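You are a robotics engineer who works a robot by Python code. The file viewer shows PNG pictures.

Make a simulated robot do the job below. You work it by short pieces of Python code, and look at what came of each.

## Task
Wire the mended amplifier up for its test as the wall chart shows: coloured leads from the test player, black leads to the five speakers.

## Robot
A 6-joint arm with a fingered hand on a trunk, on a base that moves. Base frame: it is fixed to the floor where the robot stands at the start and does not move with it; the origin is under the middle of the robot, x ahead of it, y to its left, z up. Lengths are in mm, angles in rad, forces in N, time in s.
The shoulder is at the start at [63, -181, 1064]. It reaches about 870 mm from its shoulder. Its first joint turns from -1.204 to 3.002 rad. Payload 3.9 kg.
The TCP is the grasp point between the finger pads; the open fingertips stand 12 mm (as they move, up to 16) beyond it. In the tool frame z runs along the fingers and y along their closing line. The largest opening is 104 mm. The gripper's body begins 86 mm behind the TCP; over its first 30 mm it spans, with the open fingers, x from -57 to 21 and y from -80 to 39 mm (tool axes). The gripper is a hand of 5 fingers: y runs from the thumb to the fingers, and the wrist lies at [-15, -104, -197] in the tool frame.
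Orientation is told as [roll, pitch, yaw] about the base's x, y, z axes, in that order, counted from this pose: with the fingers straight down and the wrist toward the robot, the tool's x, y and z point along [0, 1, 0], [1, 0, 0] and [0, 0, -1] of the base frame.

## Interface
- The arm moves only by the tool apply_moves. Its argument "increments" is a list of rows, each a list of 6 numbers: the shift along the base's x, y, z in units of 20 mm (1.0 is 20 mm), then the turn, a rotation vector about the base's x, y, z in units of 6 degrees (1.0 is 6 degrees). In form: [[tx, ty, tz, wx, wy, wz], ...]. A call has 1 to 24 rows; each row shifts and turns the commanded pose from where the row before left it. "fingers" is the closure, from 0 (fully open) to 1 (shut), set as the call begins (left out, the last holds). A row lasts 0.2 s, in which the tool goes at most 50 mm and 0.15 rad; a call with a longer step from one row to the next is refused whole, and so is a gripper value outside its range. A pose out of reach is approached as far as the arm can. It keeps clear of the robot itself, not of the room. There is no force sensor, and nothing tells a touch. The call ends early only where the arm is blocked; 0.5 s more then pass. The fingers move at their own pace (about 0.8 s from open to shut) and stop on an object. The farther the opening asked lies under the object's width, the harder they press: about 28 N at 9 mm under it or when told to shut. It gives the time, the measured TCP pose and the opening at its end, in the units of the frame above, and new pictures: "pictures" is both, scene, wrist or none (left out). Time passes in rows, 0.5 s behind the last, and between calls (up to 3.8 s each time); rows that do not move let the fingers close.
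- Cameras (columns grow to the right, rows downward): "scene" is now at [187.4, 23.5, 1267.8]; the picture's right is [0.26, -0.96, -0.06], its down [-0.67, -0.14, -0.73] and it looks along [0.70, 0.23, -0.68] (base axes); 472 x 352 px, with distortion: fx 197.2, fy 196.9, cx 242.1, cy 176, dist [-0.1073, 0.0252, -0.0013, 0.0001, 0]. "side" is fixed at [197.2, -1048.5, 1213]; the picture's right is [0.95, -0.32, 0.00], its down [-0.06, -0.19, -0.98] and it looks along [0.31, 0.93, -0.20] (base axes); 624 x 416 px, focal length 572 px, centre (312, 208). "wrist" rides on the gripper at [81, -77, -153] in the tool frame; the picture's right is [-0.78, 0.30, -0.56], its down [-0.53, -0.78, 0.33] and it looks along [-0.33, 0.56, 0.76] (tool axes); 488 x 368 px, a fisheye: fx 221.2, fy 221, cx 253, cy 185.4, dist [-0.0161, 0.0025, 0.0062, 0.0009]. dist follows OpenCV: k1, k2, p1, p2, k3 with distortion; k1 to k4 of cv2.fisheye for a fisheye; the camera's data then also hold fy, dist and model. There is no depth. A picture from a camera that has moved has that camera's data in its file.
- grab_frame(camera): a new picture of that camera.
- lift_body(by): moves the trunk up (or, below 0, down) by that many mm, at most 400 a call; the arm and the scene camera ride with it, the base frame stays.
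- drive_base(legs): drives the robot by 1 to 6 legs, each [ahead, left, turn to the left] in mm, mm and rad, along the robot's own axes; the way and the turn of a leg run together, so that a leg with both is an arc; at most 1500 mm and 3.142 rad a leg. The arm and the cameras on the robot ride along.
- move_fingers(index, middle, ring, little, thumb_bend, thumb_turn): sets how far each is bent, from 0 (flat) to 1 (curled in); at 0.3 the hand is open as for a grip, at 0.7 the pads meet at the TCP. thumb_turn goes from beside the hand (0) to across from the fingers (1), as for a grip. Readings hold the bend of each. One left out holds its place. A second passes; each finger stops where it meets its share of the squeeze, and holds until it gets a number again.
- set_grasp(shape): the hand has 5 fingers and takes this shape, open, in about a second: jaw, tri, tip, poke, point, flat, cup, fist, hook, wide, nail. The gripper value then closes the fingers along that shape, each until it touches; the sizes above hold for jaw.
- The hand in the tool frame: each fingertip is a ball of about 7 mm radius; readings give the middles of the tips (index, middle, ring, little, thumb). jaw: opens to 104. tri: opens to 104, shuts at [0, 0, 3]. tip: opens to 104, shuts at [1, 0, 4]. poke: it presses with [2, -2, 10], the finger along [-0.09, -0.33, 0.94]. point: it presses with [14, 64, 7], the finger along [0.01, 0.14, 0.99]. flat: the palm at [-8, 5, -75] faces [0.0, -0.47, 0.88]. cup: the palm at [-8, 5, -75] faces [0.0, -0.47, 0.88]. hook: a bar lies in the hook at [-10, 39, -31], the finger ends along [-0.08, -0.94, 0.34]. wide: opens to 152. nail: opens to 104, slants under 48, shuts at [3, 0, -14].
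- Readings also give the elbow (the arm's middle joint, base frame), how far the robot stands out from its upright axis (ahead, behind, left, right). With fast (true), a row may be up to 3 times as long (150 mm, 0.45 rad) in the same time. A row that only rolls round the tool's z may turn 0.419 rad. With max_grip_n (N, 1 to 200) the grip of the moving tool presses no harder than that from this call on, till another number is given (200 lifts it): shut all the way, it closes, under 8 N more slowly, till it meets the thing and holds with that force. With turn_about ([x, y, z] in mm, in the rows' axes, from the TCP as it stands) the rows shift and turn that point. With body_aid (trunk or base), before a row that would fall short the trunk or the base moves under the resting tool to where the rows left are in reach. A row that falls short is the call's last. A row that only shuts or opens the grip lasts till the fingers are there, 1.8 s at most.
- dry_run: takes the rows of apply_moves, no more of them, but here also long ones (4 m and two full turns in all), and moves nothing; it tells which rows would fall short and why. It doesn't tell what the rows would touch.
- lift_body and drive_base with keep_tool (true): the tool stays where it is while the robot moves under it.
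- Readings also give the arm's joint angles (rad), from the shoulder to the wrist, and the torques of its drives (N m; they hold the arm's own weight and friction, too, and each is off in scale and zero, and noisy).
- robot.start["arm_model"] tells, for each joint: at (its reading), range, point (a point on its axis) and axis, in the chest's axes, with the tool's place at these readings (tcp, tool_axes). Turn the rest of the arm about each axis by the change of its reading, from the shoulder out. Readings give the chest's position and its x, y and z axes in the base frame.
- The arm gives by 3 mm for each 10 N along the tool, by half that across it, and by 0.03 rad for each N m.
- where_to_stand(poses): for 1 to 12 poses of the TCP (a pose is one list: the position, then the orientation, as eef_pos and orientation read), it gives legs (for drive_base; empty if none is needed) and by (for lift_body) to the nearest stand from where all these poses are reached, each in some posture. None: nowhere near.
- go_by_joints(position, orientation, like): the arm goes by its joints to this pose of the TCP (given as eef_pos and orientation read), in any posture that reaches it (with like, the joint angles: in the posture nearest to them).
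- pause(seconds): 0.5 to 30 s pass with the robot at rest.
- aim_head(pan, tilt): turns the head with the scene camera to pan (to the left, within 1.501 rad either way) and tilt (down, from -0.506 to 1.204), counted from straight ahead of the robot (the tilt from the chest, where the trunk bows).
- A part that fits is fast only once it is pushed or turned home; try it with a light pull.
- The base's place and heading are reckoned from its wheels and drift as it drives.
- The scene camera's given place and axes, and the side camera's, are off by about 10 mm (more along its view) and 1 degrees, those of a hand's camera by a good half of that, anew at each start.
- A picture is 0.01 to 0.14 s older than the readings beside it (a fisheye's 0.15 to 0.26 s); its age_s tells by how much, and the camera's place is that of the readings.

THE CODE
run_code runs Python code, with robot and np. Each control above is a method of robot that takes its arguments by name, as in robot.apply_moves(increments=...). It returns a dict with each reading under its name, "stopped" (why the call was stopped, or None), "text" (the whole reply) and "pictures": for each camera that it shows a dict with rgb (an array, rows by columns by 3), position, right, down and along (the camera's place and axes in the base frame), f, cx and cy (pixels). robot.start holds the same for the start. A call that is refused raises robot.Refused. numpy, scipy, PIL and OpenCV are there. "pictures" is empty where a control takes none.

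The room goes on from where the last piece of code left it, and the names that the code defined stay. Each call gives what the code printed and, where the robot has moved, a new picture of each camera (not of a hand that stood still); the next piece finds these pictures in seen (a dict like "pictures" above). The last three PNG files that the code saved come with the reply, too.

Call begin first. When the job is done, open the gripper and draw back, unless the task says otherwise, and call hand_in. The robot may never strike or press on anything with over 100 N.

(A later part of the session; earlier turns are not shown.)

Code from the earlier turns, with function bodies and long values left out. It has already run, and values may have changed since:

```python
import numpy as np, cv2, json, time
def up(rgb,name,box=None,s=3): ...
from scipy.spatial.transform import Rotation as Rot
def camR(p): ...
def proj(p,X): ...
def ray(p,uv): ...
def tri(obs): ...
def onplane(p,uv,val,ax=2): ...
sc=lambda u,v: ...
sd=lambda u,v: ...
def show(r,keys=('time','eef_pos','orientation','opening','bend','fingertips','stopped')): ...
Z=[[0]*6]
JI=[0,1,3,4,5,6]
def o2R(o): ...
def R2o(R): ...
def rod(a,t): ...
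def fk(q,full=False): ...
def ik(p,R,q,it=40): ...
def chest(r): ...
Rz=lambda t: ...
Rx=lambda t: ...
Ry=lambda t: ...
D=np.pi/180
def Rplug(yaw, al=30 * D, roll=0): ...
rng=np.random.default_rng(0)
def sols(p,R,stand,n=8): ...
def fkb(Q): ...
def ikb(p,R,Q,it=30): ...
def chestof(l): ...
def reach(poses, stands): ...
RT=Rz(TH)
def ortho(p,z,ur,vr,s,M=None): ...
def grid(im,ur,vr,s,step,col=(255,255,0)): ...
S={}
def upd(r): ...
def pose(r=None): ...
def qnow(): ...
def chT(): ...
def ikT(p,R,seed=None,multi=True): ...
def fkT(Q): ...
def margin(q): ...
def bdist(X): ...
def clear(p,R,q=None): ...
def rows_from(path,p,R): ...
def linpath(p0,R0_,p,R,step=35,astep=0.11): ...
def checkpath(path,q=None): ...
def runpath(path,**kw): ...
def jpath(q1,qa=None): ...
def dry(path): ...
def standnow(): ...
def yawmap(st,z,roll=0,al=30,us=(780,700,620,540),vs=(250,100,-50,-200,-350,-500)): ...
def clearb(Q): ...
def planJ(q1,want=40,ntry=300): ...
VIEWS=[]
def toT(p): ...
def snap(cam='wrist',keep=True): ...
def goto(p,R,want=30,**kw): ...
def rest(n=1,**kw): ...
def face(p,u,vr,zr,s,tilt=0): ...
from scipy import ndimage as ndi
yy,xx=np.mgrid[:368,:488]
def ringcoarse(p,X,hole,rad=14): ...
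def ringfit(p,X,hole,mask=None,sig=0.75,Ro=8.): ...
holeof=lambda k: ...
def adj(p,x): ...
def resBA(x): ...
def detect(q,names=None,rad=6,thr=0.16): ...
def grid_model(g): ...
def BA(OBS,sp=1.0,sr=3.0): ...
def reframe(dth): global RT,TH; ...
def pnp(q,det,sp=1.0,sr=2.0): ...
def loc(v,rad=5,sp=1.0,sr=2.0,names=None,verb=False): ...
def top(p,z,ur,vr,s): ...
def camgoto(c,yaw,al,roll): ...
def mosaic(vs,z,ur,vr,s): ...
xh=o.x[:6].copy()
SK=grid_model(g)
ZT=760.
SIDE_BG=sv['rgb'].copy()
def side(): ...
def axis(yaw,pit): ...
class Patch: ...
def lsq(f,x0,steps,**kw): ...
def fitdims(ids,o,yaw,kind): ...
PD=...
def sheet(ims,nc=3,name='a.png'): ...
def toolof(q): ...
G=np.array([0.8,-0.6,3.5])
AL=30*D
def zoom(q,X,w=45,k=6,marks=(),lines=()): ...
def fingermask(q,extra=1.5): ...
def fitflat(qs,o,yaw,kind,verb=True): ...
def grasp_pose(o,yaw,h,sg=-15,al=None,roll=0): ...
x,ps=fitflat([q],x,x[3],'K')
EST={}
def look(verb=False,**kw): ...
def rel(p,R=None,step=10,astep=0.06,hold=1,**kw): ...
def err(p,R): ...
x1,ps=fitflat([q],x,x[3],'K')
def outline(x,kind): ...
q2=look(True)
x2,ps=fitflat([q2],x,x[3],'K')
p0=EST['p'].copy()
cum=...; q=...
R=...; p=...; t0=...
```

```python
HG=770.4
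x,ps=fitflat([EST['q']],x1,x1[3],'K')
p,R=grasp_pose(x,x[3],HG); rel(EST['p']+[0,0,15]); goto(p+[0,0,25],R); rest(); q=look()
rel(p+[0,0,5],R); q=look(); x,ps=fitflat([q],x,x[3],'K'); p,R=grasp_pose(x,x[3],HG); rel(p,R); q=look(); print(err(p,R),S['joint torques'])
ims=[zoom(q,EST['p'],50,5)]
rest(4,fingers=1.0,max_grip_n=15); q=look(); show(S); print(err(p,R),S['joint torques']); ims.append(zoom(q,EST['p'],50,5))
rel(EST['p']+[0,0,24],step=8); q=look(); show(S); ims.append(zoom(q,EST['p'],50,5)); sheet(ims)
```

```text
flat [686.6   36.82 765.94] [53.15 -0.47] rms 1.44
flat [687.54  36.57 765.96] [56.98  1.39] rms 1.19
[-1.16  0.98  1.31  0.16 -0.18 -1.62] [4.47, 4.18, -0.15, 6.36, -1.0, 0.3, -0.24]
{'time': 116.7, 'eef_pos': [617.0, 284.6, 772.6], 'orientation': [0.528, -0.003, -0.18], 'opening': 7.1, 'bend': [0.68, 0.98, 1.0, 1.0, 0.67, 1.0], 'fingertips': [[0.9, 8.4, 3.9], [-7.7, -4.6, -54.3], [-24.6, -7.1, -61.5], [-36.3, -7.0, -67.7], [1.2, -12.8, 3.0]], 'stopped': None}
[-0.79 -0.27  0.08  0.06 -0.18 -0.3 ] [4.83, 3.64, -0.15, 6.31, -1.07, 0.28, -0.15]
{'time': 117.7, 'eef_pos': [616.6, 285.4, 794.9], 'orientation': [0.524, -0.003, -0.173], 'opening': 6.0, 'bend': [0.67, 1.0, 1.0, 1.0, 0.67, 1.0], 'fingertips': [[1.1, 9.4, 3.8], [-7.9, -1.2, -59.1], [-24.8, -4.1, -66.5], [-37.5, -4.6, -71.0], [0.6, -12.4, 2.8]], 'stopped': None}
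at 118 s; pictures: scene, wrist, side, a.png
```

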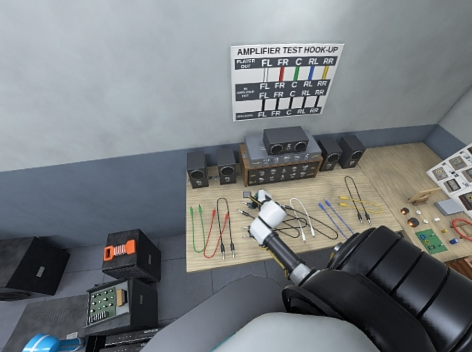

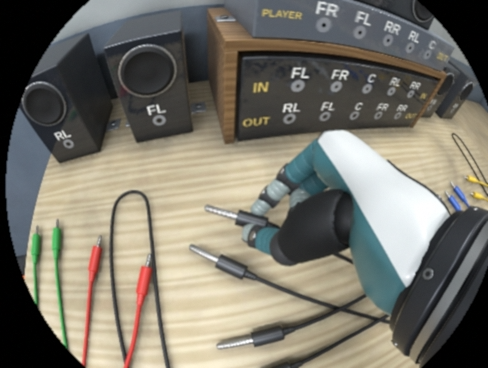

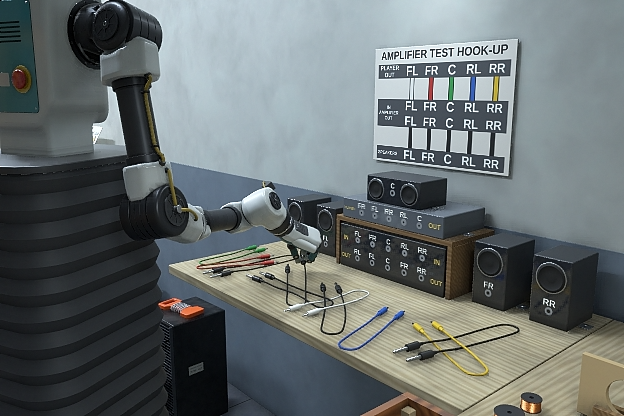

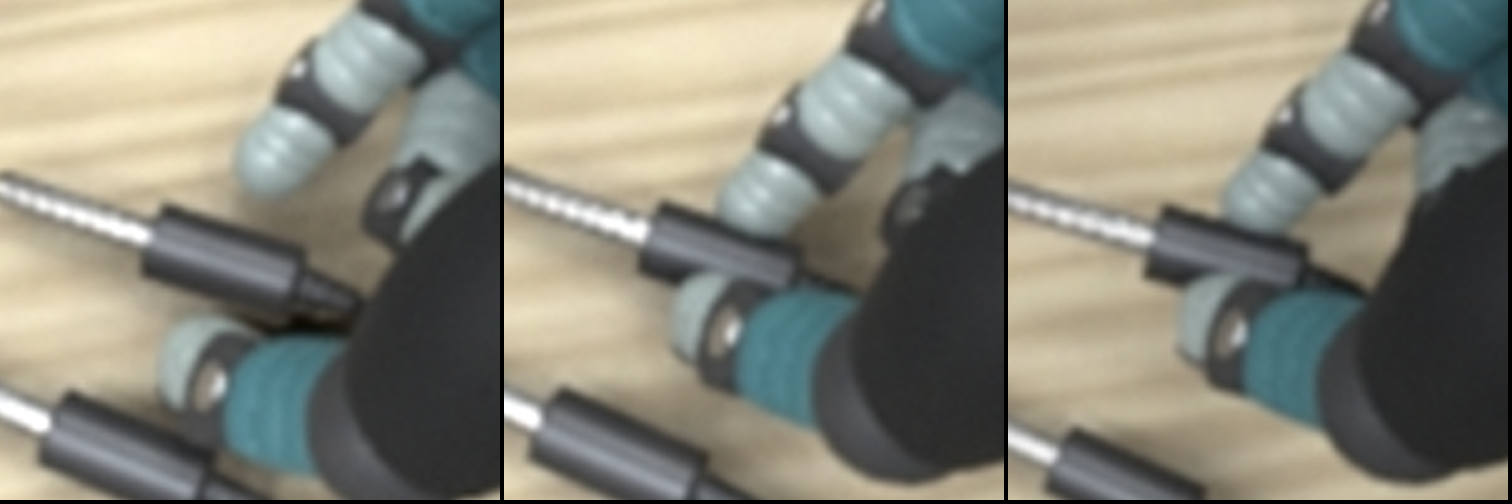

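```python
R=Rplug(0); goto([712,-105,805],R); rest(2); q=look(True); s_=side(); show(S)
AT=np.array([np.cos(AL),0,np.sin(AL)]); UP=np.array([np.sin(AL),0,-np.cos(AL)])
o_=EST['p']+EST['R']@(G+15*AT-5*UP); a_=EST['R']@AT
x0=np.r_[o_,0,0]
sheet([zoom(q,o_,50,7,lines=outline(x0,'K')),zoom(s_,o_,25,14,lines=outline(x0,'K'))],2)
```

```text
loc 47 15 [-0.91  0.11 -1.23 -1.52  2.63 -1.98] 0.05
{'time': 120.7, 'eef_pos': [695.3, 179.7, 805.0], 'orientation': [0.519, 0.003, -1.176], 'opening': 5.5, 'bend': [0.67, 1.0, 1.0, 1.0, 0.68, 1.0], 'fingertips': [[1.1, 9.4, 3.8], [-7.9, -1.2, -59.1], [-24.8, -4.1, -66.5], [-37.5, -4.6, -71.0], [2.0, -13.3, 4.0]], 'stopped': None}
at 121 s; pictures: scene, wrist, side, a.png
```

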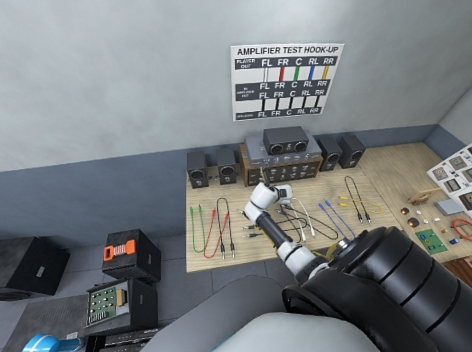

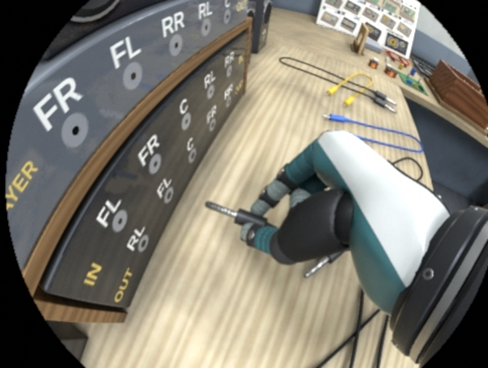

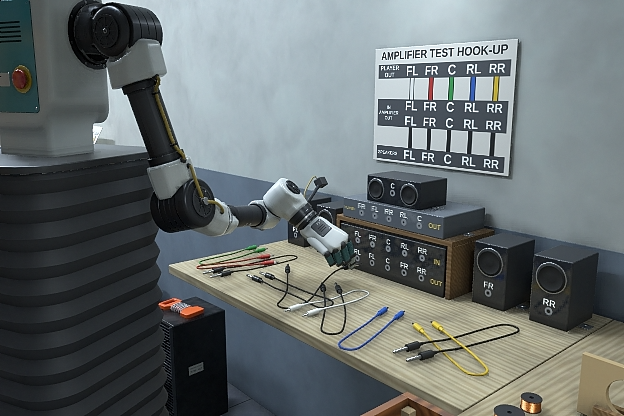

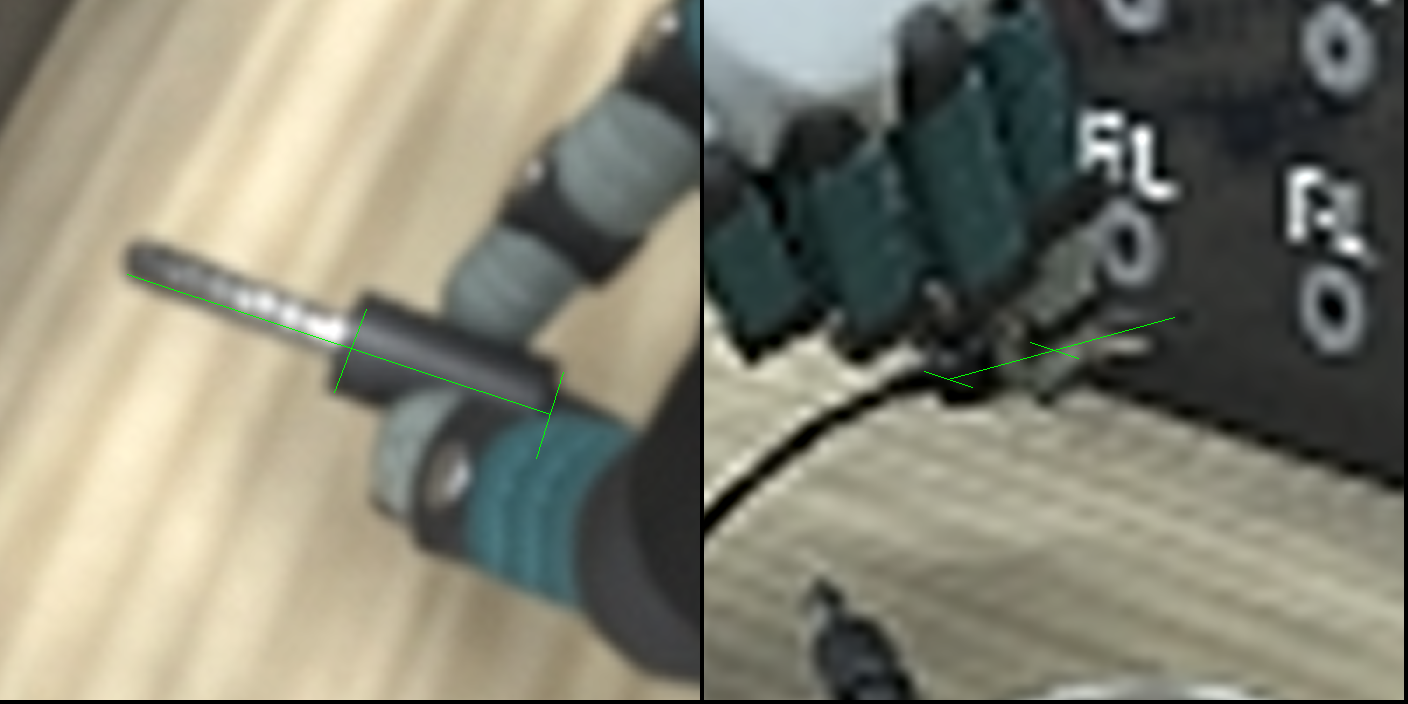

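```python
def rot_to(a,n1,n2,d1,d2):
    b=a+n1*d1+n2*d2; return b/np.linalg.norm(b)
def fithand(qs,sides,kind,g0=None,verb=True,pads=(7,4),prior=True):
    # unknown: origin and axis in the tool frame. qs wrist views, sides: (side view, wrist view at the same pose)
    d=PD[kind]; Y=np.array([0,1.,0])
    x=np.r_[G+15*AT-4*UP,0,0] if g0 is None else np.array(g0,float)
    def mk(x,q):
        p,R=toolof(q); return p+R@x[:3],R@rot_to(AT,Y,UP,x[3],x[4]),d
    for pad in pads:
        ps=[(Patch(q,*mk(x,q),mask=fingermask(q,1.),pad=pad,ss=2,smin=-d['lb']+1),q) for q in qs]
        for s_,q in sides:
            p,R=toolof(q); m=np.zeros(s_['rgb'].shape[:2],np.uint8); T=q['tips']
            for A,B,r_ in ((T[0],T[0]+[1,14,-15],7.5),(T[4],T[4]+[0,-12,-19],8.5),(T[0]+[1,14,-15],T[0]+[3,28,-38],9),(np.array([-9,0,-30.]),np.array([-10,35,-28.]),10)):
                for t in np.linspace(0,1,8):
                    X=p+R@(A+(B-A)*t); c=proj(s_,X)[0]; cv2.circle(m,(int(round(c[0]*16)),int(round(c[1]*16))),int(16*(571.5*(r_+1)/np.linalg.norm(X-s_['position'])+0.5)),1,-1,8,4)
            ps.append((Patch(s_,*mk(x,q),mask=m>0,pad=max(2.5,pad*0.5),ss=5,smin=-10),q))
        def f(x):
            a=rot_to(AT,Y,UP,x[3],x[4]); c=x[:3]+a*((G-x[:3])@a)-G
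            return np.r_[np.concatenate([p.res(*mk(x,q)) for p,q in ps]),(c[1]+0.5)*3,(c@UP+4.5)*1.5,x[3]*40,x[4]*20]
        x,r,sd=lsq(f,x,[.15,.15,.15,.005,.005],n=10)
    a=rot_to(AT,Y,UP,x[3],x[4]); c=x[:3]+a*((G-x[:3])@a)-G; tip=x[:3]+a*d['lp']
    if verb: print('hand s=%.1f y=%.1f up=%.1f yaw=%.1f pitch=%.1f'%((G-x[:3])@a,c[1],c@UP,x[3]/D,x[4]/D),'tip',np.array([(tip-G)@AT,(tip-G)[1],(tip-G)@UP]),'rms',r.std().round(2))
    return x,[p for p,q in ps]
for p,y in (([690,-130,792],-25),([700,-130,790],-12)):
    R=Rplug(y*D); print(ikT(p,R)); goto(p,R); rest(2); q=look(True); s_=side()
    xg,ps=fithand([q],[(s_,q)],'K'); fithand([q],[],'K')
    globals()['im%d'%-y]=[ps[0].pic(5),ps[1].pic(12)]
sheet(im25+im12,2)
```

```text
[ 0.14  0.23  1.21 -0.55 -1.56  2.63]
loc 48 13 [-0.17  0.1  -0.49 -0.48  1.75 -2.91] 0.11
hand s=-15.8 y=1.3 up=-6.2 yaw=0.6 pitch=2.7 tip [45.61  1.79 -4.1 ] rms 1.25
hand s=-15.5 y=5.1 up=-14.1 yaw=-2.0 pitch=7.9 tip [46.79  3.46 -7.9 ] rms 1.13
[ 0.05  0.26  1.29 -0.55 -1.41  2.48]
loc 49 14 [-1.49 -0.78  0.85  0.04  0.62 -1.73] 0.07
hand s=-15.9 y=0.7 up=-5.0 yaw=1.3 pitch=1.2 tip [45.53  1.73 -4.05] rms 1.27
hand s=-16.2 y=4.6 up=-13.4 yaw=-1.0 pitch=5.7 tip [46.94  3.85 -8.82] rms 1.17
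at 125 s; pictures: scene, wrist, side, a.png
```

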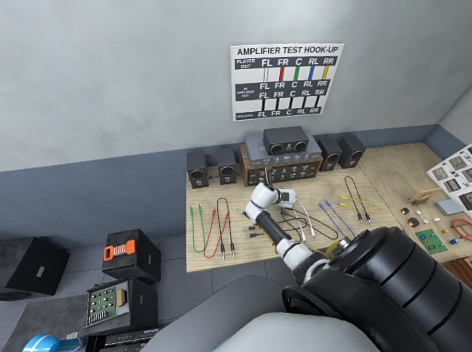

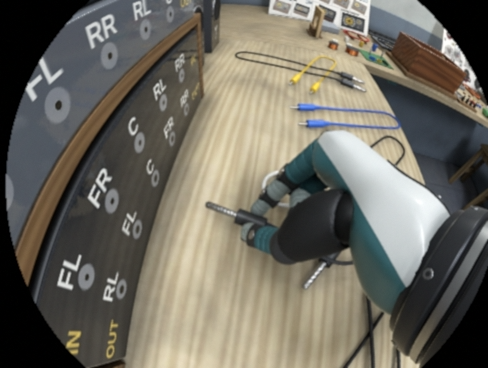

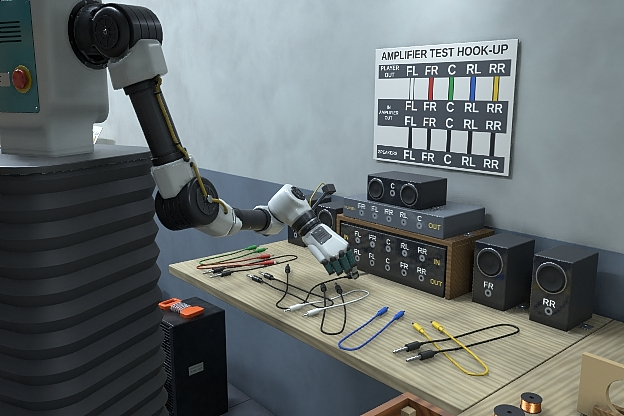

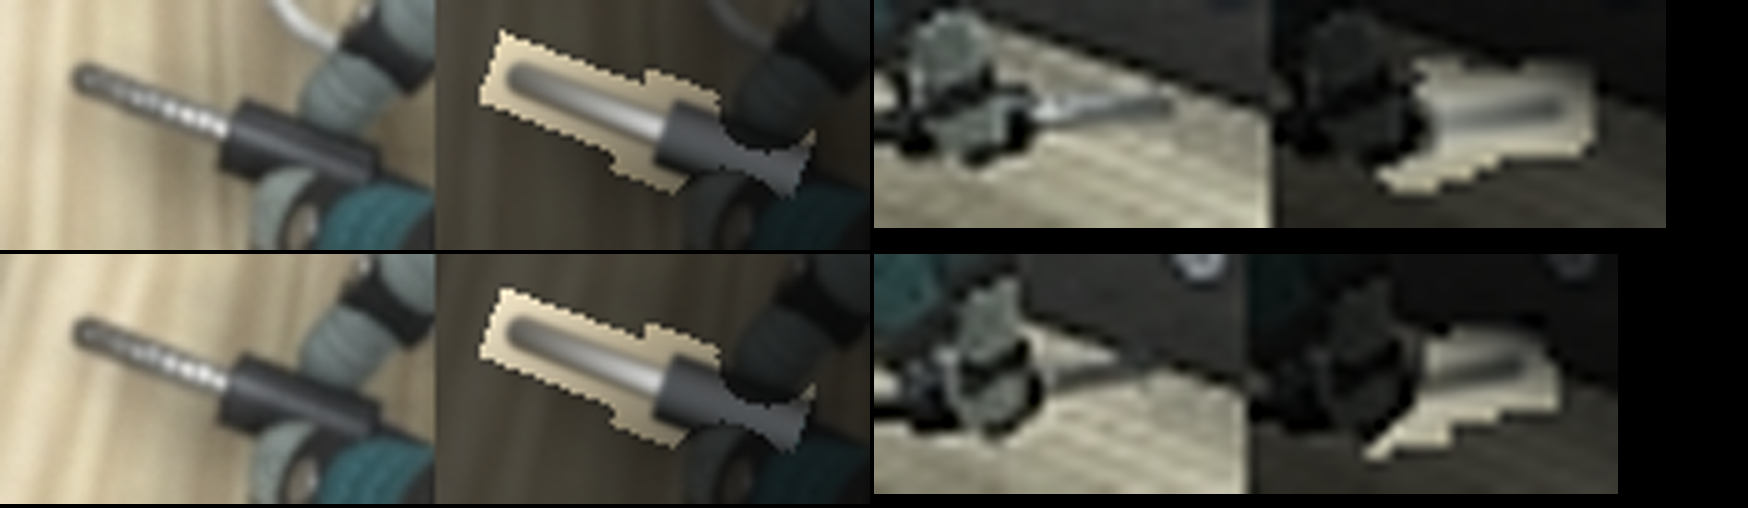

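```python
def refit_dims(ps,q,x,kind):
    d=PD[kind]; Y=np.array([0,1.,0]); p,R=toolof(q); ps[1].w=3
    f=lambda x:np.r_[np.concatenate([pp.res(p+R@x[:3],R@rot_to(AT,Y,UP,x[3],x[4]),dict(d,rp=x[5],lp=x[6],rb=x[7],lb=x[8])) for pp in ps]),x[3]*40,x[4]*40,(x[8]-d['lb'])*2]
    x,r,sd=lsq(f,np.r_[x,d['rp'],d['lp'],d['rb'],d['lb']],[.15,.15,.15,.005,.005,.05,.1,.05,.1],n=15); print(x,r.std()); return x
R=Rplug(-22*D); goto([680,-130,790],R); rest(2); q=look(True); s_=side(); xg,ps=fithand([q],[(s_,q)],'K',xg); xd=refit_dims(ps,q,xg,'K')
# fine positioning test at the pre-insert pose
R=Rplug(0); goto([735,-105,798],R); rest(2); q=look(True); p0=EST['p'].copy(); cum=np.zeros(3)
for dl in ([0,0,0],[0,0,0],[0,0,.5],[0,0,.5],[0,0,.5],[0,0,-.5],[0,0,-.5],[0,.5,0],[0,.5,0],[0,-.5,0],[0,-.5,0],[2,0,0],[2,0,0],[-2,0,0]):
    upd(robot.apply_moves(increments=[list(np.r_[RT@dl/20,0,0,0])]+Z)); cum+=dl; q=look(rad=0); print(cum,EST['p']-p0-cum,Rot.from_matrix(EST['R']@R.T).as_rotvec()*1000,len(q['det']),pose()[0]-p0-cum)
```

```text
loc 50 14 [-0.78 -0.53 -0.7  -0.96  0.61 -1.53] 0.09
hand s=-15.3 y=0.8 up=-5.0 yaw=-2.6 pitch=3.4 tip [45.08 -1.3  -2.38] rms 1.15
[12.28 -0.59 14.78 -0.05  0.06  2.62 29.6   5.92 24.02] 2.0799796155121593
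loc 51 13 [-0.84 -0.31 -0.78 -2.77  2.55 -0.85] 0.11
[0. 0. 0.] [-0.12 -0.04 -0.03] [ 1.7  -1.34 -5.72] 13 [ 0.01  0.08 -0.24]
[0. 0. 0.] [-0.09 -0.02  0.  ] [ 1.6  -1.51 -5.69] 13 [ 0.1   0.04 -0.24]
[0.  0.  0.5] [-0.1 -0.  -0.5] [ 1.68 -1.49 -5.71] 13 [ 0.1   0.04 -0.74]
[0. 0. 1.] [-0.1   0.08 -0.82] [ 1.67 -1.61 -5.77] 13 [-0.15  0.47 -0.84]
[0.  0.  1.5] [-0.36  0.42 -1.19] [ 1.87 -1.42 -5.66] 13 [-0.87  0.56 -2.44]
[0. 0. 1.] [-0.4   0.47 -0.73] [ 1.9  -1.48 -5.63] 13 [-0.87  0.56 -1.94]
[0.  0.  0.5] [-0.33  0.44 -0.19] [ 1.7  -1.44 -5.71] 13 [-0.87  0.56 -1.44]
[0.  0.5 0.5] [-0.32 -0.06 -0.17] [ 1.75 -1.48 -5.7 ] 13 [-0.78  0.02 -1.44]
[0.  1.  0.5] [-0.34 -0.58 -0.18] [ 1.75 -1.42 -5.77] 13 [-0.78 -0.48 -1.44]
[0.  0.5 0.5] [-0.33 -0.08 -0.19] [ 1.75 -1.44 -5.7 ] 13 [-0.78  0.02 -1.44]
[0.  0.  0.5] [-0.32  0.45 -0.17] [ 1.77 -1.52 -5.65] 13 [-0.74  0.62 -1.44]
[2.  0.  0.5] [-1.26 -0.1  -0.21] [ 1.74 -1.19 -6.  ] 13 [-1.52 -0.34 -0.44]
[4.  0.  0.5] [-2.72 -0.22  0.07] [ 1.4  -2.18 -5.14] 9 [-2.05  0.56  0.46]
[2.  0.  0.5] [ 0.65 -0.23  0.18] [ 1.22 -3.43 -4.3 ] 2 [-0.94  0.5   0.66]
at 136 s; pictures: scene, wrist, side
```

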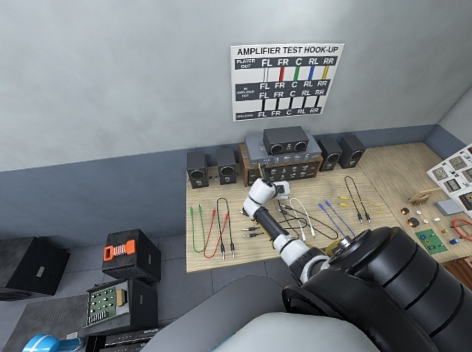

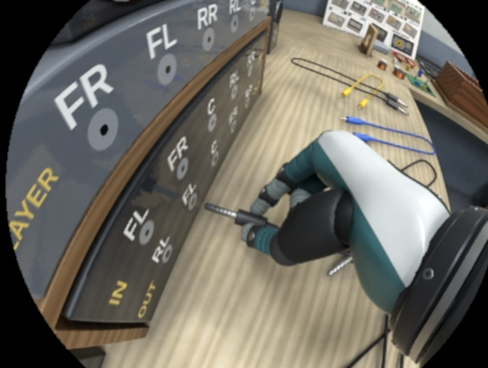

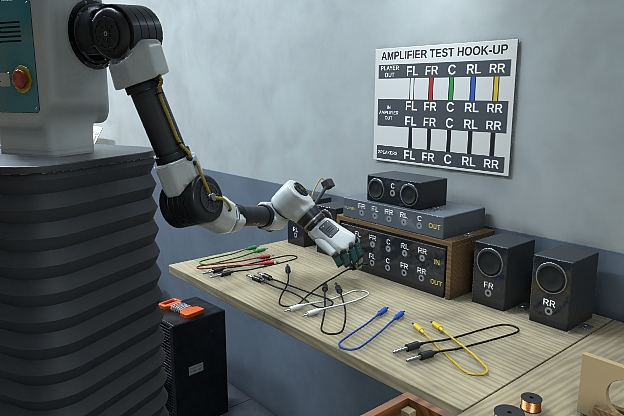

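```python
PD['K'].update(rp=2.9,lp=29.6,rb=5.95,lb=24.6)
def loc(v,rad=5,sp=1.0,sr=2.0,names=None,verb=False):
    q=adj(v,xh); names=[k for k in (names or SK) if k not in FULL]
    det=detect(q,names,rad); q2,x,e=pnp(q,det,sp,sr)
    if len(det)>=3 and (e>0.15 or len(det)<8):
        det2=detect(q2,names,0); det2=[d for d in det2 if np.linalg.norm(proj(q2,SK[d[0]])[0]-d[1])<0.9]
        if len(det2)>=3: det=det2; q2,x,e=pnp(q,det,sp,sr)
    q2['det']=det; q2['dx']=x
    if verb: print('loc',v.get('id'),len(det),x,round(e,2))
    return q2
FULL=set()
def synthbg(q,uface):
    # rough picture of face, rings and table for the wrist camera, only round the plug
    out=np.zeros((368,488,3)); y0,y1,x0,x1=165,265,175,290; ss=2
    gy,gx=np.mgrid[0:(y1-y0)*ss,0:(x1-x0)*ss]; uv=np.stack([x0+(gx+.5)/ss-.5,y0+(gy+.5)/ss-.5],-1).reshape(-1,2); d=ray(q,uv)
    t=(uface-q['position'][0])/np.maximum(d[:,0],1e-3); Y=q['position']+d*t[:,None]; I=np.where(Y[:,2]>ZT+0.5,60.,190.)
    for k,X in SK.items():
        if abs(X[0]-uface)<3: r=np.hypot(Y[:,1]-X[1],Y[:,2]-X[2]); I[(r<8)&(r>holeof(k))]=135
    I=ndi.gaussian_filter(I.reshape(gy.shape),1.4).reshape(y1-y0,ss,x1-x0,ss).mean((1,3)); out[y0:y1,x0:x1]=I[...,None]; return out
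def sidemask(s_,q):
    p,R=toolof(q); m=np.zeros(s_['rgb'].shape[:2],np.uint8); T=q['tips']
    for A,B,r_ in ((T[0],T[0]+[1,14,-15],7.5),(T[4],T[4]+[0,-12,-19],8.5),(T[0]+[1,14,-15],T[0]+[3,28,-38],9),(np.array([-9,0,-30.]),np.array([-10,35,-28.]),10)):
        for t in np.linspace(0,1,8):
            X=p+R@(A+(B-A)*t); c=proj(s_,X)[0]; cv2.circle(m,(int(round(c[0]*16)),int(round(c[1]*16))),int(16*(571.5*(r_+1)/np.linalg.norm(X-s_['position'])+0.5)),1,-1,8,4)
    return m>0
YT=np.array([0,1.,0])
def gdesc(x,kind):
    a=rot_to(AT,YT,UP,x[3],x[4]); c=x[:3]+a*((G-x[:3])@a)-G; tip=x[:3]+a*PD[kind]['lp']
    return 's=%.1f y=%.1f up=%.1f yaw=%.1f pitch=%.1f tip %s'%((G-x[:3])@a,c[1],c@UP,x[3]/D,x[4]/D,np.array([(tip-G)@AT,(tip-G)[1],(tip-G)@UP]).round(1))
def fithand(q,s_,kind,g0=None,verb=True,pads=(6,4),uface=None,keep=None,wside=2.5,cut=None):
    # keep: an earlier fit whose depth along the line of sight is held
    d=PD[kind]; x=np.r_[G+15*AT-4.5*UP,0,0] if g0 is None else np.array(g0,float); p,R=toolof(q)
    mk=lambda x:(p+R@x[:3],R@rot_to(AT,YT,UP,x[3],x[4]),d)
    bg=None if uface is None else synthbg(q,uface); fm=fingermask(q,1.)
    if cut is not None:
        uv=np.stack([xx,yy],-1)[165:265,175:290].reshape(-1,2); dd=ray(q,uv); o_,a_,_=mk(x); t=((o_-q['position'])@dd.T); fm=fm.copy(); fm[165:265,175:290]|=((q['position'][0]+dd[:,0]*t)>cut).reshape(100,115)
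    for pad in pads:
        ps=[Patch(q,*mk(x),mask=fm,pad=pad,ss=2,smin=-d['lb']+1,bg=bg)]
        if s_ is not None: ps.append(Patch(s_,*mk(x),mask=sidemask(s_,q),pad=max(2.2,pad*0.5),ss=5,smin=-10,w=wside,bg=SIDE_BG if uface else None))
        def f(x):
            a=rot_to(AT,YT,UP,x[3],x[4]); c=x[:3]+a*((G-x[:3])@a)-G
            pr=[(c[1]-0.3)*3,(c@UP+4.8)*3,x[3]*30,x[4]*30]
            if keep is not None: pr=list(np.repeat([(x[:3]-keep[:3])@UP*3,(x[4]-keep[4])*100],400))
            return np.r_[np.concatenate([pp.res(*mk(x)) for pp in ps]),pr]
        x,r,sd=lsq(f,x,[.15,.15,.15,.005,.005],n=10)
    if verb: print('hand',gdesc(x,kind),'rms',r.std().round(2))
    return x,ps
def plugw(x,kind,p=None,R=None):
    p=EST['p'] if p is None else p; R=EST['R'] if R is None else R
    a=R@rot_to(AT,YT,UP,x[3],x[4]); return p+R@x[:3]+a*PD[kind]['lp'],a
q=look(True); s_=side(); x1,ps=fithand(q,s_,'K',xg,uface=798); x2,ps2=fithand(q,None,'K',xg,uface=798,keep=xg)
for x_ in (x1,x2): t_,a_=plugw(x_,'K'); print(t_-SK['outFL'],a_)
sheet([ps[0].pic(5),ps[1].pic(12)],2)
```

```text
loc 66 13 [-2.74 -1.28  0.25 -1.96  1.8  -0.09] 0.09
hand s=-15.8 y=1.3 up=-5.7 yaw=-1.6 pitch=2.2 tip [45.7 -0.  -3.9] rms 1.06
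hand s=-15.7 y=1.0 up=-5.1 yaw=-2.0 pitch=3.4 tip [45.5 -0.6 -2.4] rms 0.93
[-11.77  -0.09   0.58] [1.   0.02 0.04]
[-11.89   0.54   2.06] [1.   0.03 0.06]
at 136 s; pictures: a.png
```

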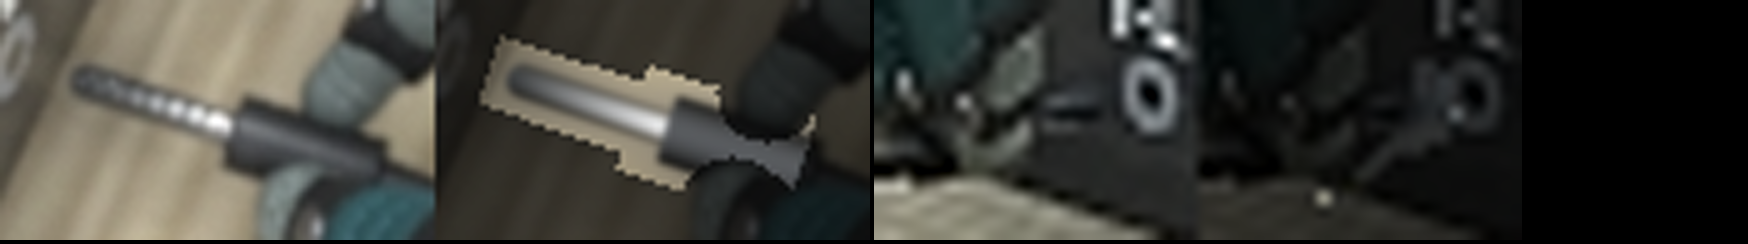

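```python
def aligned(x,kind,X,depth,roll=0,off=(0,0)):
    a=rot_to(AT,YT,UP,x[3],x[4]); R=Rplug(0,roll=roll); aw=R@a; w=np.cross(aw,[1,0,0]); R=Rot.from_rotvec(w/max(np.linalg.norm(w),1e-9)*np.arcsin(np.linalg.norm(w))).as_matrix()@R
    return np.array(X)+[depth,off[0],off[1]]-R@(x[:3]+a*PD[kind]['lp']),R
def tau(): return np.array(S['joint torques'])[JI]
def force(t0):
    c,Rc=chT(); p,R,ps,ax=fkb(qnow()[None]); J=np.cross(ax[0],p[0]-ps[0])@Rc.T/1000; w=np.array([1,1,1,3,3,5.])
    return np.linalg.lstsq(J*w[:,None],(tau()-t0)*w,rcond=None)[0]
def step(dl,w=(0,0,0),n=1,hold=1,**kw):
    r=upd(robot.apply_moves(increments=[list(np.r_[RT@np.array(dl,float)/20,RT@np.array(w,float)/(6*D)]/n)]*n+Z*hold,**kw))
    if r['stopped']: print('STOPPED',r['stopped'])
    return r
xg=(x1+x2)/2; X=SK['outFL']
p,R=aligned(xg,'K',X,-16); rel(p,R); step([8,0,0],n=2); q=look(); xg,ps=fithand(q,None,'K',xg,uface=798,keep=xg,pads=(4,)); t_,a_=plugw(xg,'K'); print(t_-X,a_)
e=t_-X; step([-6,-e[1],-e[2]]); step([9,0,0],n=2); q=look(); xg,ps=fithand(q,None,'K',xg,uface=798,keep=xg,pads=(4,)); t_,a_=plugw(xg,'K'); print(t_-X,a_)
sheet([zoom(q,t_,30,10,[t_,X]),zoom(side(),t_,15,20,[t_,X]),ps[0].pic(4)])
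```

```text
hand s=-15.7 y=1.2 up=-5.4 yaw=-1.6 pitch=2.8 tip [45.6 -0.1 -3.1] rms 0.9
[-9.45  0.3  -0.23] [1. 0. 0.]
hand s=-16.3 y=1.0 up=-5.4 yaw=2.7 pitch=2.8 tip [46.   3.1 -3.2] rms 0.91
[-7.91 -3.23  0.02] [ 1.   -0.07  0.  ]
at 139 s; pictures: scene, wrist, side, a.png
```

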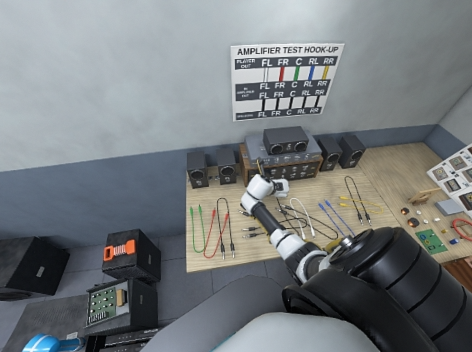

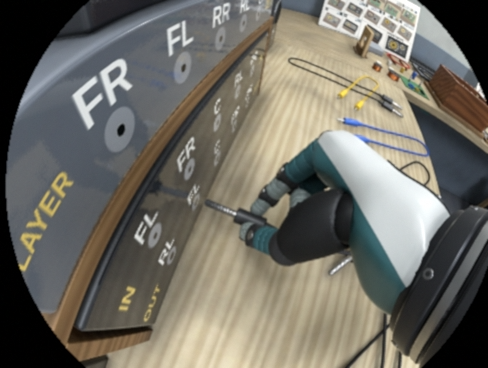

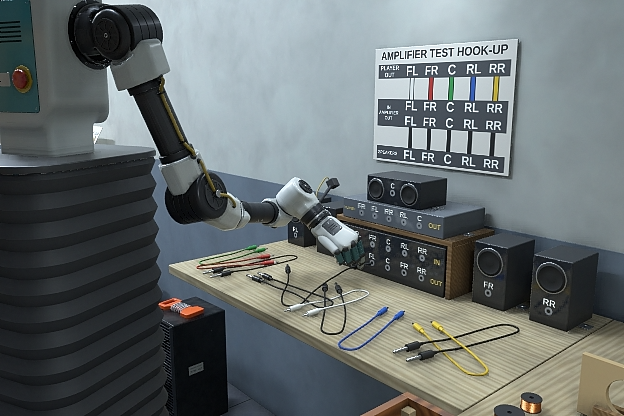

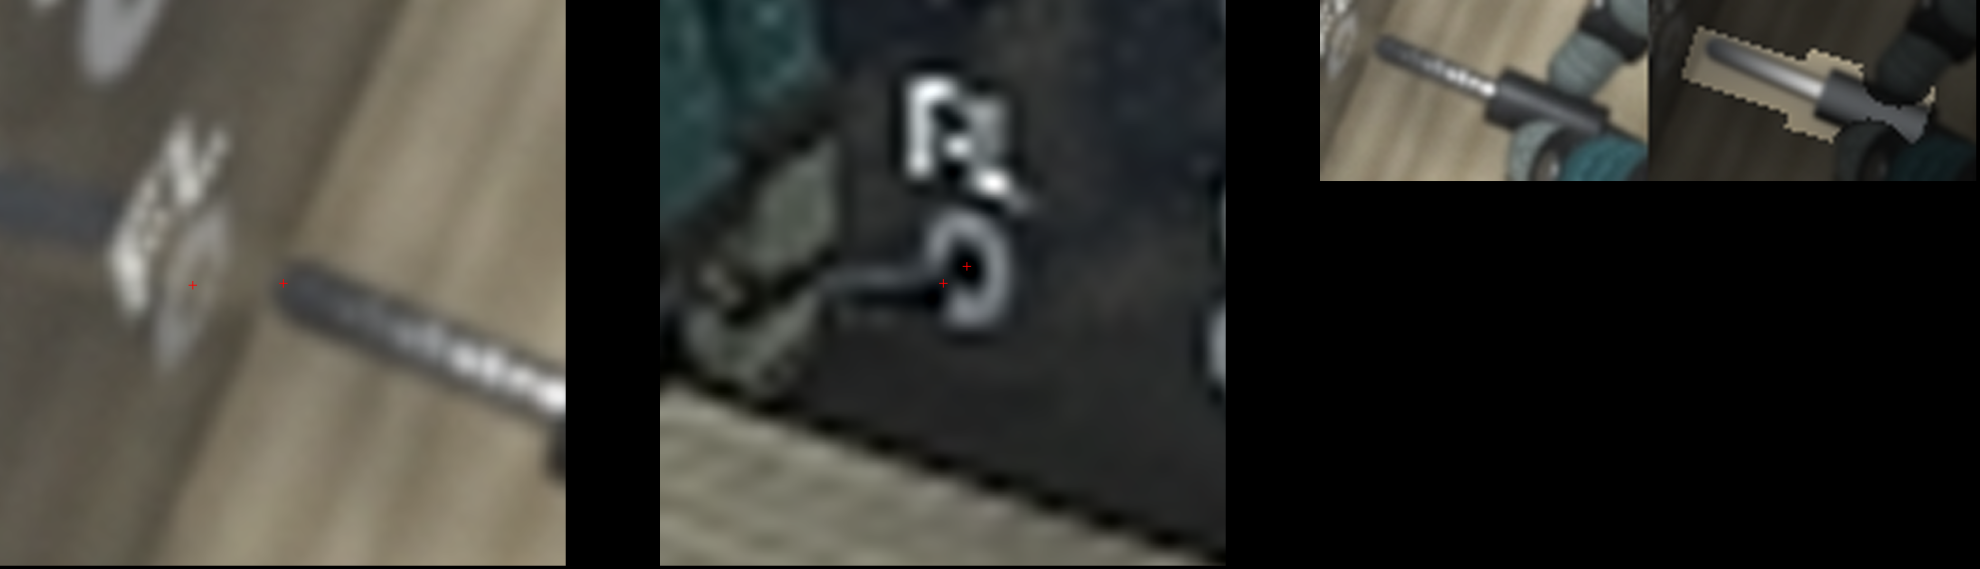

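```python
print(S['fingertips'][0],S['fingertips'][4],S['opening'])
rest(3,fingers=1.0,max_grip_n=26)
for dl in ([0,0,0],[0,3,0],[-5,0,0],[5,0,0],[-5,0,0],[7,0,0]):
    step(dl); q=look(); s_=side(); xg,ps=fithand(q,None,'K',xg,uface=798,keep=xg,pads=(5,)); t_,a_=plugw(xg,'K'); print('   ',t_-X,S['fingertips'][0],S['fingertips'][4],S['opening'])
x1,ps=fithand(q,s_,'K',xg,uface=798,pads=(4,)); print(plugw(x1,'K')[0]-X)
sheet([zoom(q,t_,30,10,[t_,X]),zoom(s_,t_,15,20,[t_,X]),ps[1].pic(12)])
```

```text
[2.6, 9.9, 4.2] [2.9, -13.3, 3.0] 8.0
hand s=-16.0 y=1.0 up=-5.4 yaw=2.6 pitch=2.8 tip [45.7  3.1 -3.2] rms 0.93
    [-6.45 -3.19 -0.36] [1.4, 9.4, 3.7] [1.7, -11.6, 3.5] 6.4
hand s=-16.0 y=1.1 up=-5.4 yaw=2.5 pitch=2.8 tip [45.7  3.  -3.2] rms 1.03
    [-6.52 -2.46 -0.35] [1.4, 9.4, 3.7] [1.7, -11.6, 3.5] 6.4
hand s=-16.0 y=1.1 up=-5.4 yaw=2.4 pitch=2.8 tip [45.7  3.  -3.2] rms 0.86
    [-11.15   0.5    0.42] [1.4, 9.4, 3.7] [1.7, -11.6, 3.5] 6.4
hand s=-16.0 y=1.0 up=-5.4 yaw=2.6 pitch=2.8 tip [45.7  3.1 -3.2] rms 0.96
    [-9.61  0.13 -0.33] [1.4, 9.4, 3.7] [0.9, -12.0, 3.6] 6.3
hand s=-15.6 y=1.1 up=-5.4 yaw=0.2 pitch=2.8 tip [45.4  1.3 -3.3] rms 0.95
    [-9.46  2.13  0.16] [1.4, 9.4, 3.7] [0.9, -12.0, 3.6] 6.3
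hand s=-15.3 y=1.2 up=-5.4 yaw=-0.3 pitch=2.7 tip [45.1  0.9 -3.3] rms 0.96
    [-5.33  1.76 -0.53] [1.4, 9.4, 3.7] [0.9, -12.0, 3.6] 6.3
hand s=-15.4 y=1.5 up=-6.2 yaw=0.1 pitch=2.2 tip [45.2  1.5 -4.5] rms 1.29
[-5.28  1.13 -1.77]
at 143 s; pictures: scene, wrist, side, a.png
```

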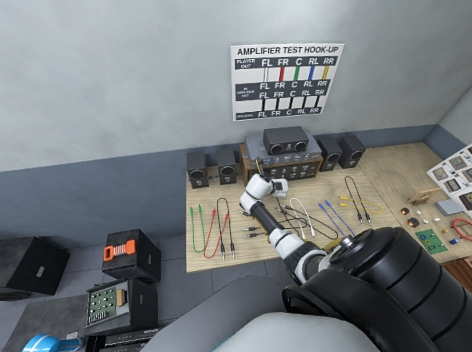

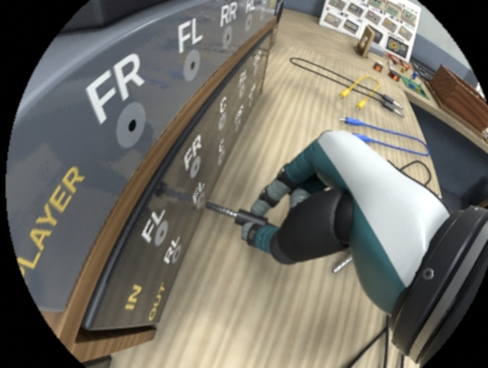

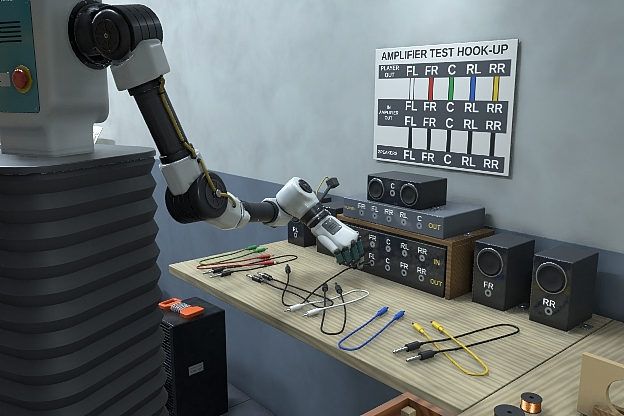

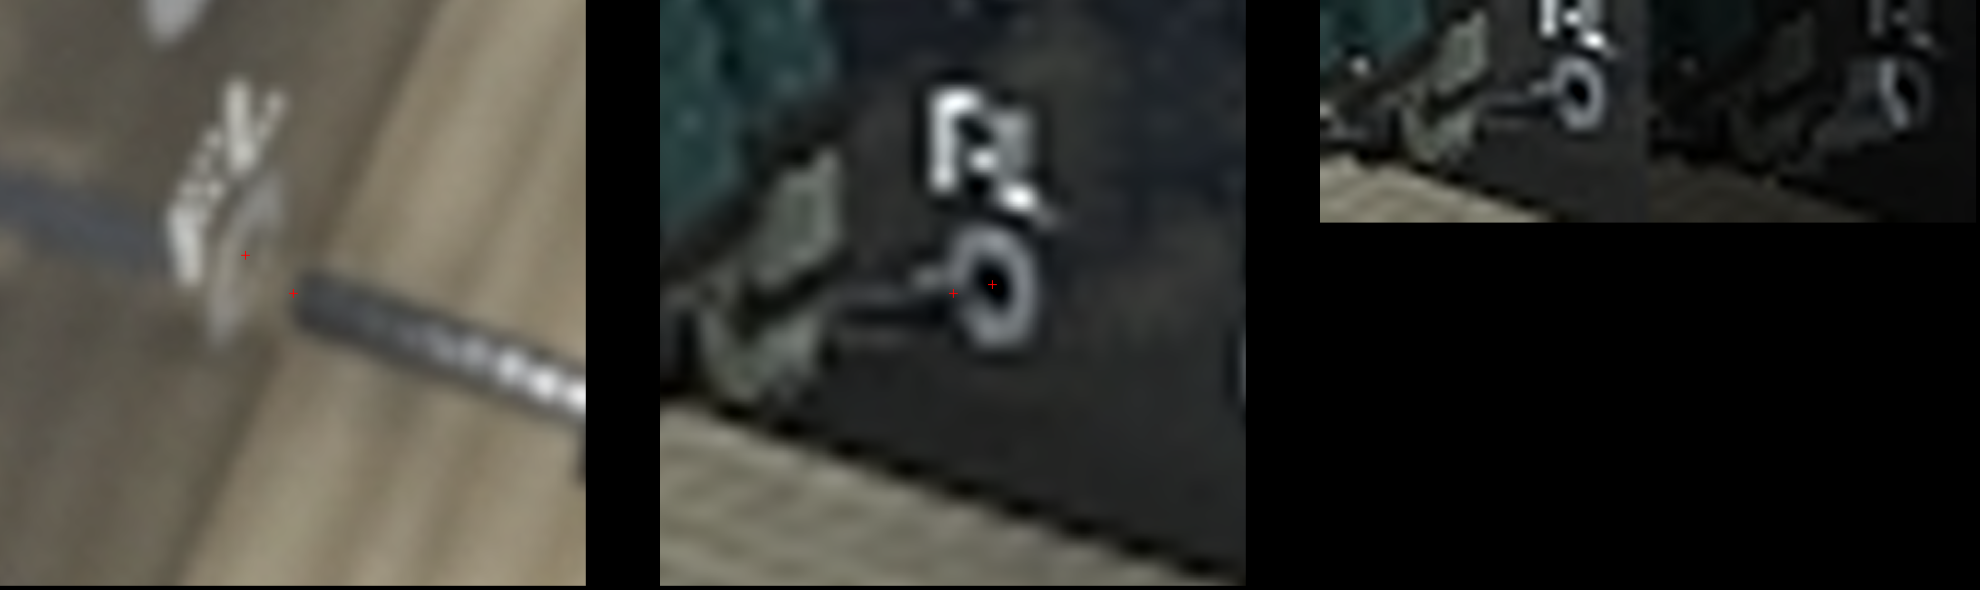

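```python
step([-16,0,0],n=2); q=look(); DATA=[]; cp=np.zeros(3); cR=np.eye(3)
DATA.append((cp.copy(),cR.copy(),EST['p'],EST['R'],qnow(),tau()))
t=time.time(); ya=[]
for k in range(44):
    dl=rng.normal(0,2.0,3)-0.3*cp; w=(rng.normal(0,0.004,3)-0.3*Rot.from_matrix(cR).as_rotvec())*(k>=24)
    step(dl,w); cp=cp+dl; cR=Rot.from_rotvec(w).as_matrix()@cR; q=look(); DATA.append((cp.copy(),cR.copy(),EST['p'],EST['R'],qnow(),tau()))
    if k%3==0: xg,ps=fithand(q,None,'K',xg,uface=798,keep=xg,pads=(5,),verb=False); ya.append(round(xg[3]/D,1))
print(time.time()-t,ya)
def jac6(q):
    c,Rc=chT(); p,R,ps,ax=fkb(q[None]); return np.vstack([Rc@np.cross(ax[0],p[0]-ps[0]).T,Rc@ax[0].T])
J=jac6(qnow()); Ji=np.linalg.inv(J)
C=np.array([np.r_[d[0],Rot.from_matrix(d[1]).as_rotvec()] for d in DATA]); A=np.array([np.r_[d[2]-DATA[0][2],Rot.from_matrix(d[3]@DATA[0][3].T).as_rotvec()] for d in DATA])
import matplotlib; matplotlib.use('Agg'); import matplotlib.pyplot as plt
fig,ax=plt.subplots(6,2,figsize=(16,12))
for i in range(6):
    k=1 if i<3 else 1000
    ax[i,0].plot(C[:,i]*k,'.-');ax[i,0].plot(A[:,i]*k,'.-'); ax[i,1].plot((C@Ji.T)[:,i]*1000,'.-');ax[i,1].plot((A@Ji.T)[:,i]*1000,'.-'); ax[i,1].plot([(d[4][i]-DATA[0][4][i])*1000 for d in DATA],':')
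plt.tight_layout(); plt.savefig('a.png',dpi=100)
```

```text
152.15549659729004 [np.float64(0.2), np.float64(0.2), np.float64(0.1), np.float64(0.1), np.float64(0.1), np.float64(-0.0), np.float64(0.1), np.float64(-0.1), np.float64(4.3), np.float64(-0.5), np.float64(-1.6), np.float64(-1.9), np.float64(-1.3), np.float64(-3.2), np.float64(0.1)]
Traceback (most recent call last):
  File "code38", line 14, in <module>
    import matplotlib; matplotlib.use('Agg'); import matplotlib.pyplot as plt
    ^^^^^^^^^^^^^^^^^
ModuleNotFoundError: No module named 'matplotlib'
at 180 s; pictures: scene, wrist, side
```

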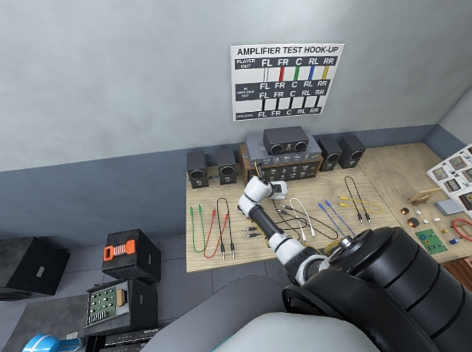

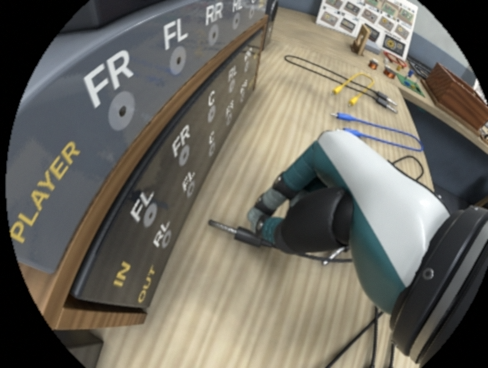

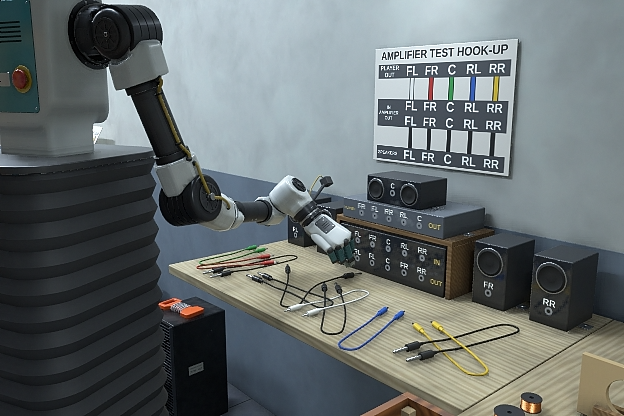

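```python
def plot(series,w=900,h=170):
    im=np.full((h,w,3),255,np.uint8); lo=min(np.min(s) for s in series); hi=max(np.max(s) for s in series)+1e-9
    for s,c in zip(series,[(0,0,255),(255,0,0),(0,160,0)]):
        pts=np.stack([np.linspace(40,w-10,len(s)),h-10-(np.array(s)-lo)/(hi-lo)*(h-20)],1).astype(np.int32); cv2.polylines(im,[pts],False,c,1,cv2.LINE_AA)
        for p_ in pts: cv2.circle(im,tuple(int(t) for t in p_),2,c,-1)
    cv2.putText(im,'%.1f'%hi,(0,14),0,.45,(0,0,0)); cv2.putText(im,'%.1f'%lo,(0,h-4),0,.45,(0,0,0)); return im
ims=[]
for i in range(6):
    k=1 if i<3 else 1000
    ims+=[plot([C[:,i]*k,A[:,i]*k]),plot([(C@Ji.T)[:,i]*1000,(A@Ji.T)[:,i]*1000,[(d[4][i]-DATA[0][4][i])*1000 for d in DATA]])]
sheet(ims,2)
vs=VIEWS[-45:]
sheet([cv2.resize(v['rgb'][185:255,195:290],None,fx=2.5,fy=2.5,interpolation=cv2.INTER_CUBIC) for v in vs[14:38]],8,'b.png')
print([(v['tips'][0,1],v['tips'][4,1]) for v in vs[::3]]); show(S)
```

```text
[(np.float64(9.4), np.float64(-12.0)), (np.float64(9.4), np.float64(-12.0)), (np.float64(9.4), np.float64(-12.0)), (np.float64(9.4), np.float64(-12.0)), (np.float64(9.4), np.float64(-12.0)), (np.float64(9.4), np.float64(-12.0)), (np.float64(9.4), np.float64(-12.0)), (np.float64(9.4), np.float64(-12.0)), (np.float64(9.4), np.float64(-12.0)), (np.float64(8.4), np.float64(-12.5)), (np.float64(9.0), np.float64(-11.3)), (np.float64(9.0), np.float64(-11.3)), (np.float64(9.0), np.float64(-11.3)), (np.float64(8.3), np.float64(-12.3)), (np.float64(3.9), np.float64(-3.2))]
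{'time': 178.8, 'eef_pos': [709.4, 199.0, 802.0], 'orientation': [0.478, -0.001, -1.197], 'opening': 0.1, 'bend': [0.7, 0.99, 1.0, 1.0, 0.7, 1.0], 'fingertips': [[1.6, 3.9, 4.5], [-8.2, -3.0, -56.1], [-25.5, -4.8, -63.5], [-36.6, -6.9, -68.9], [-3.8, -3.2, 1.2]], 'stopped': None}
at 180 s; pictures: a.png, b.png
```

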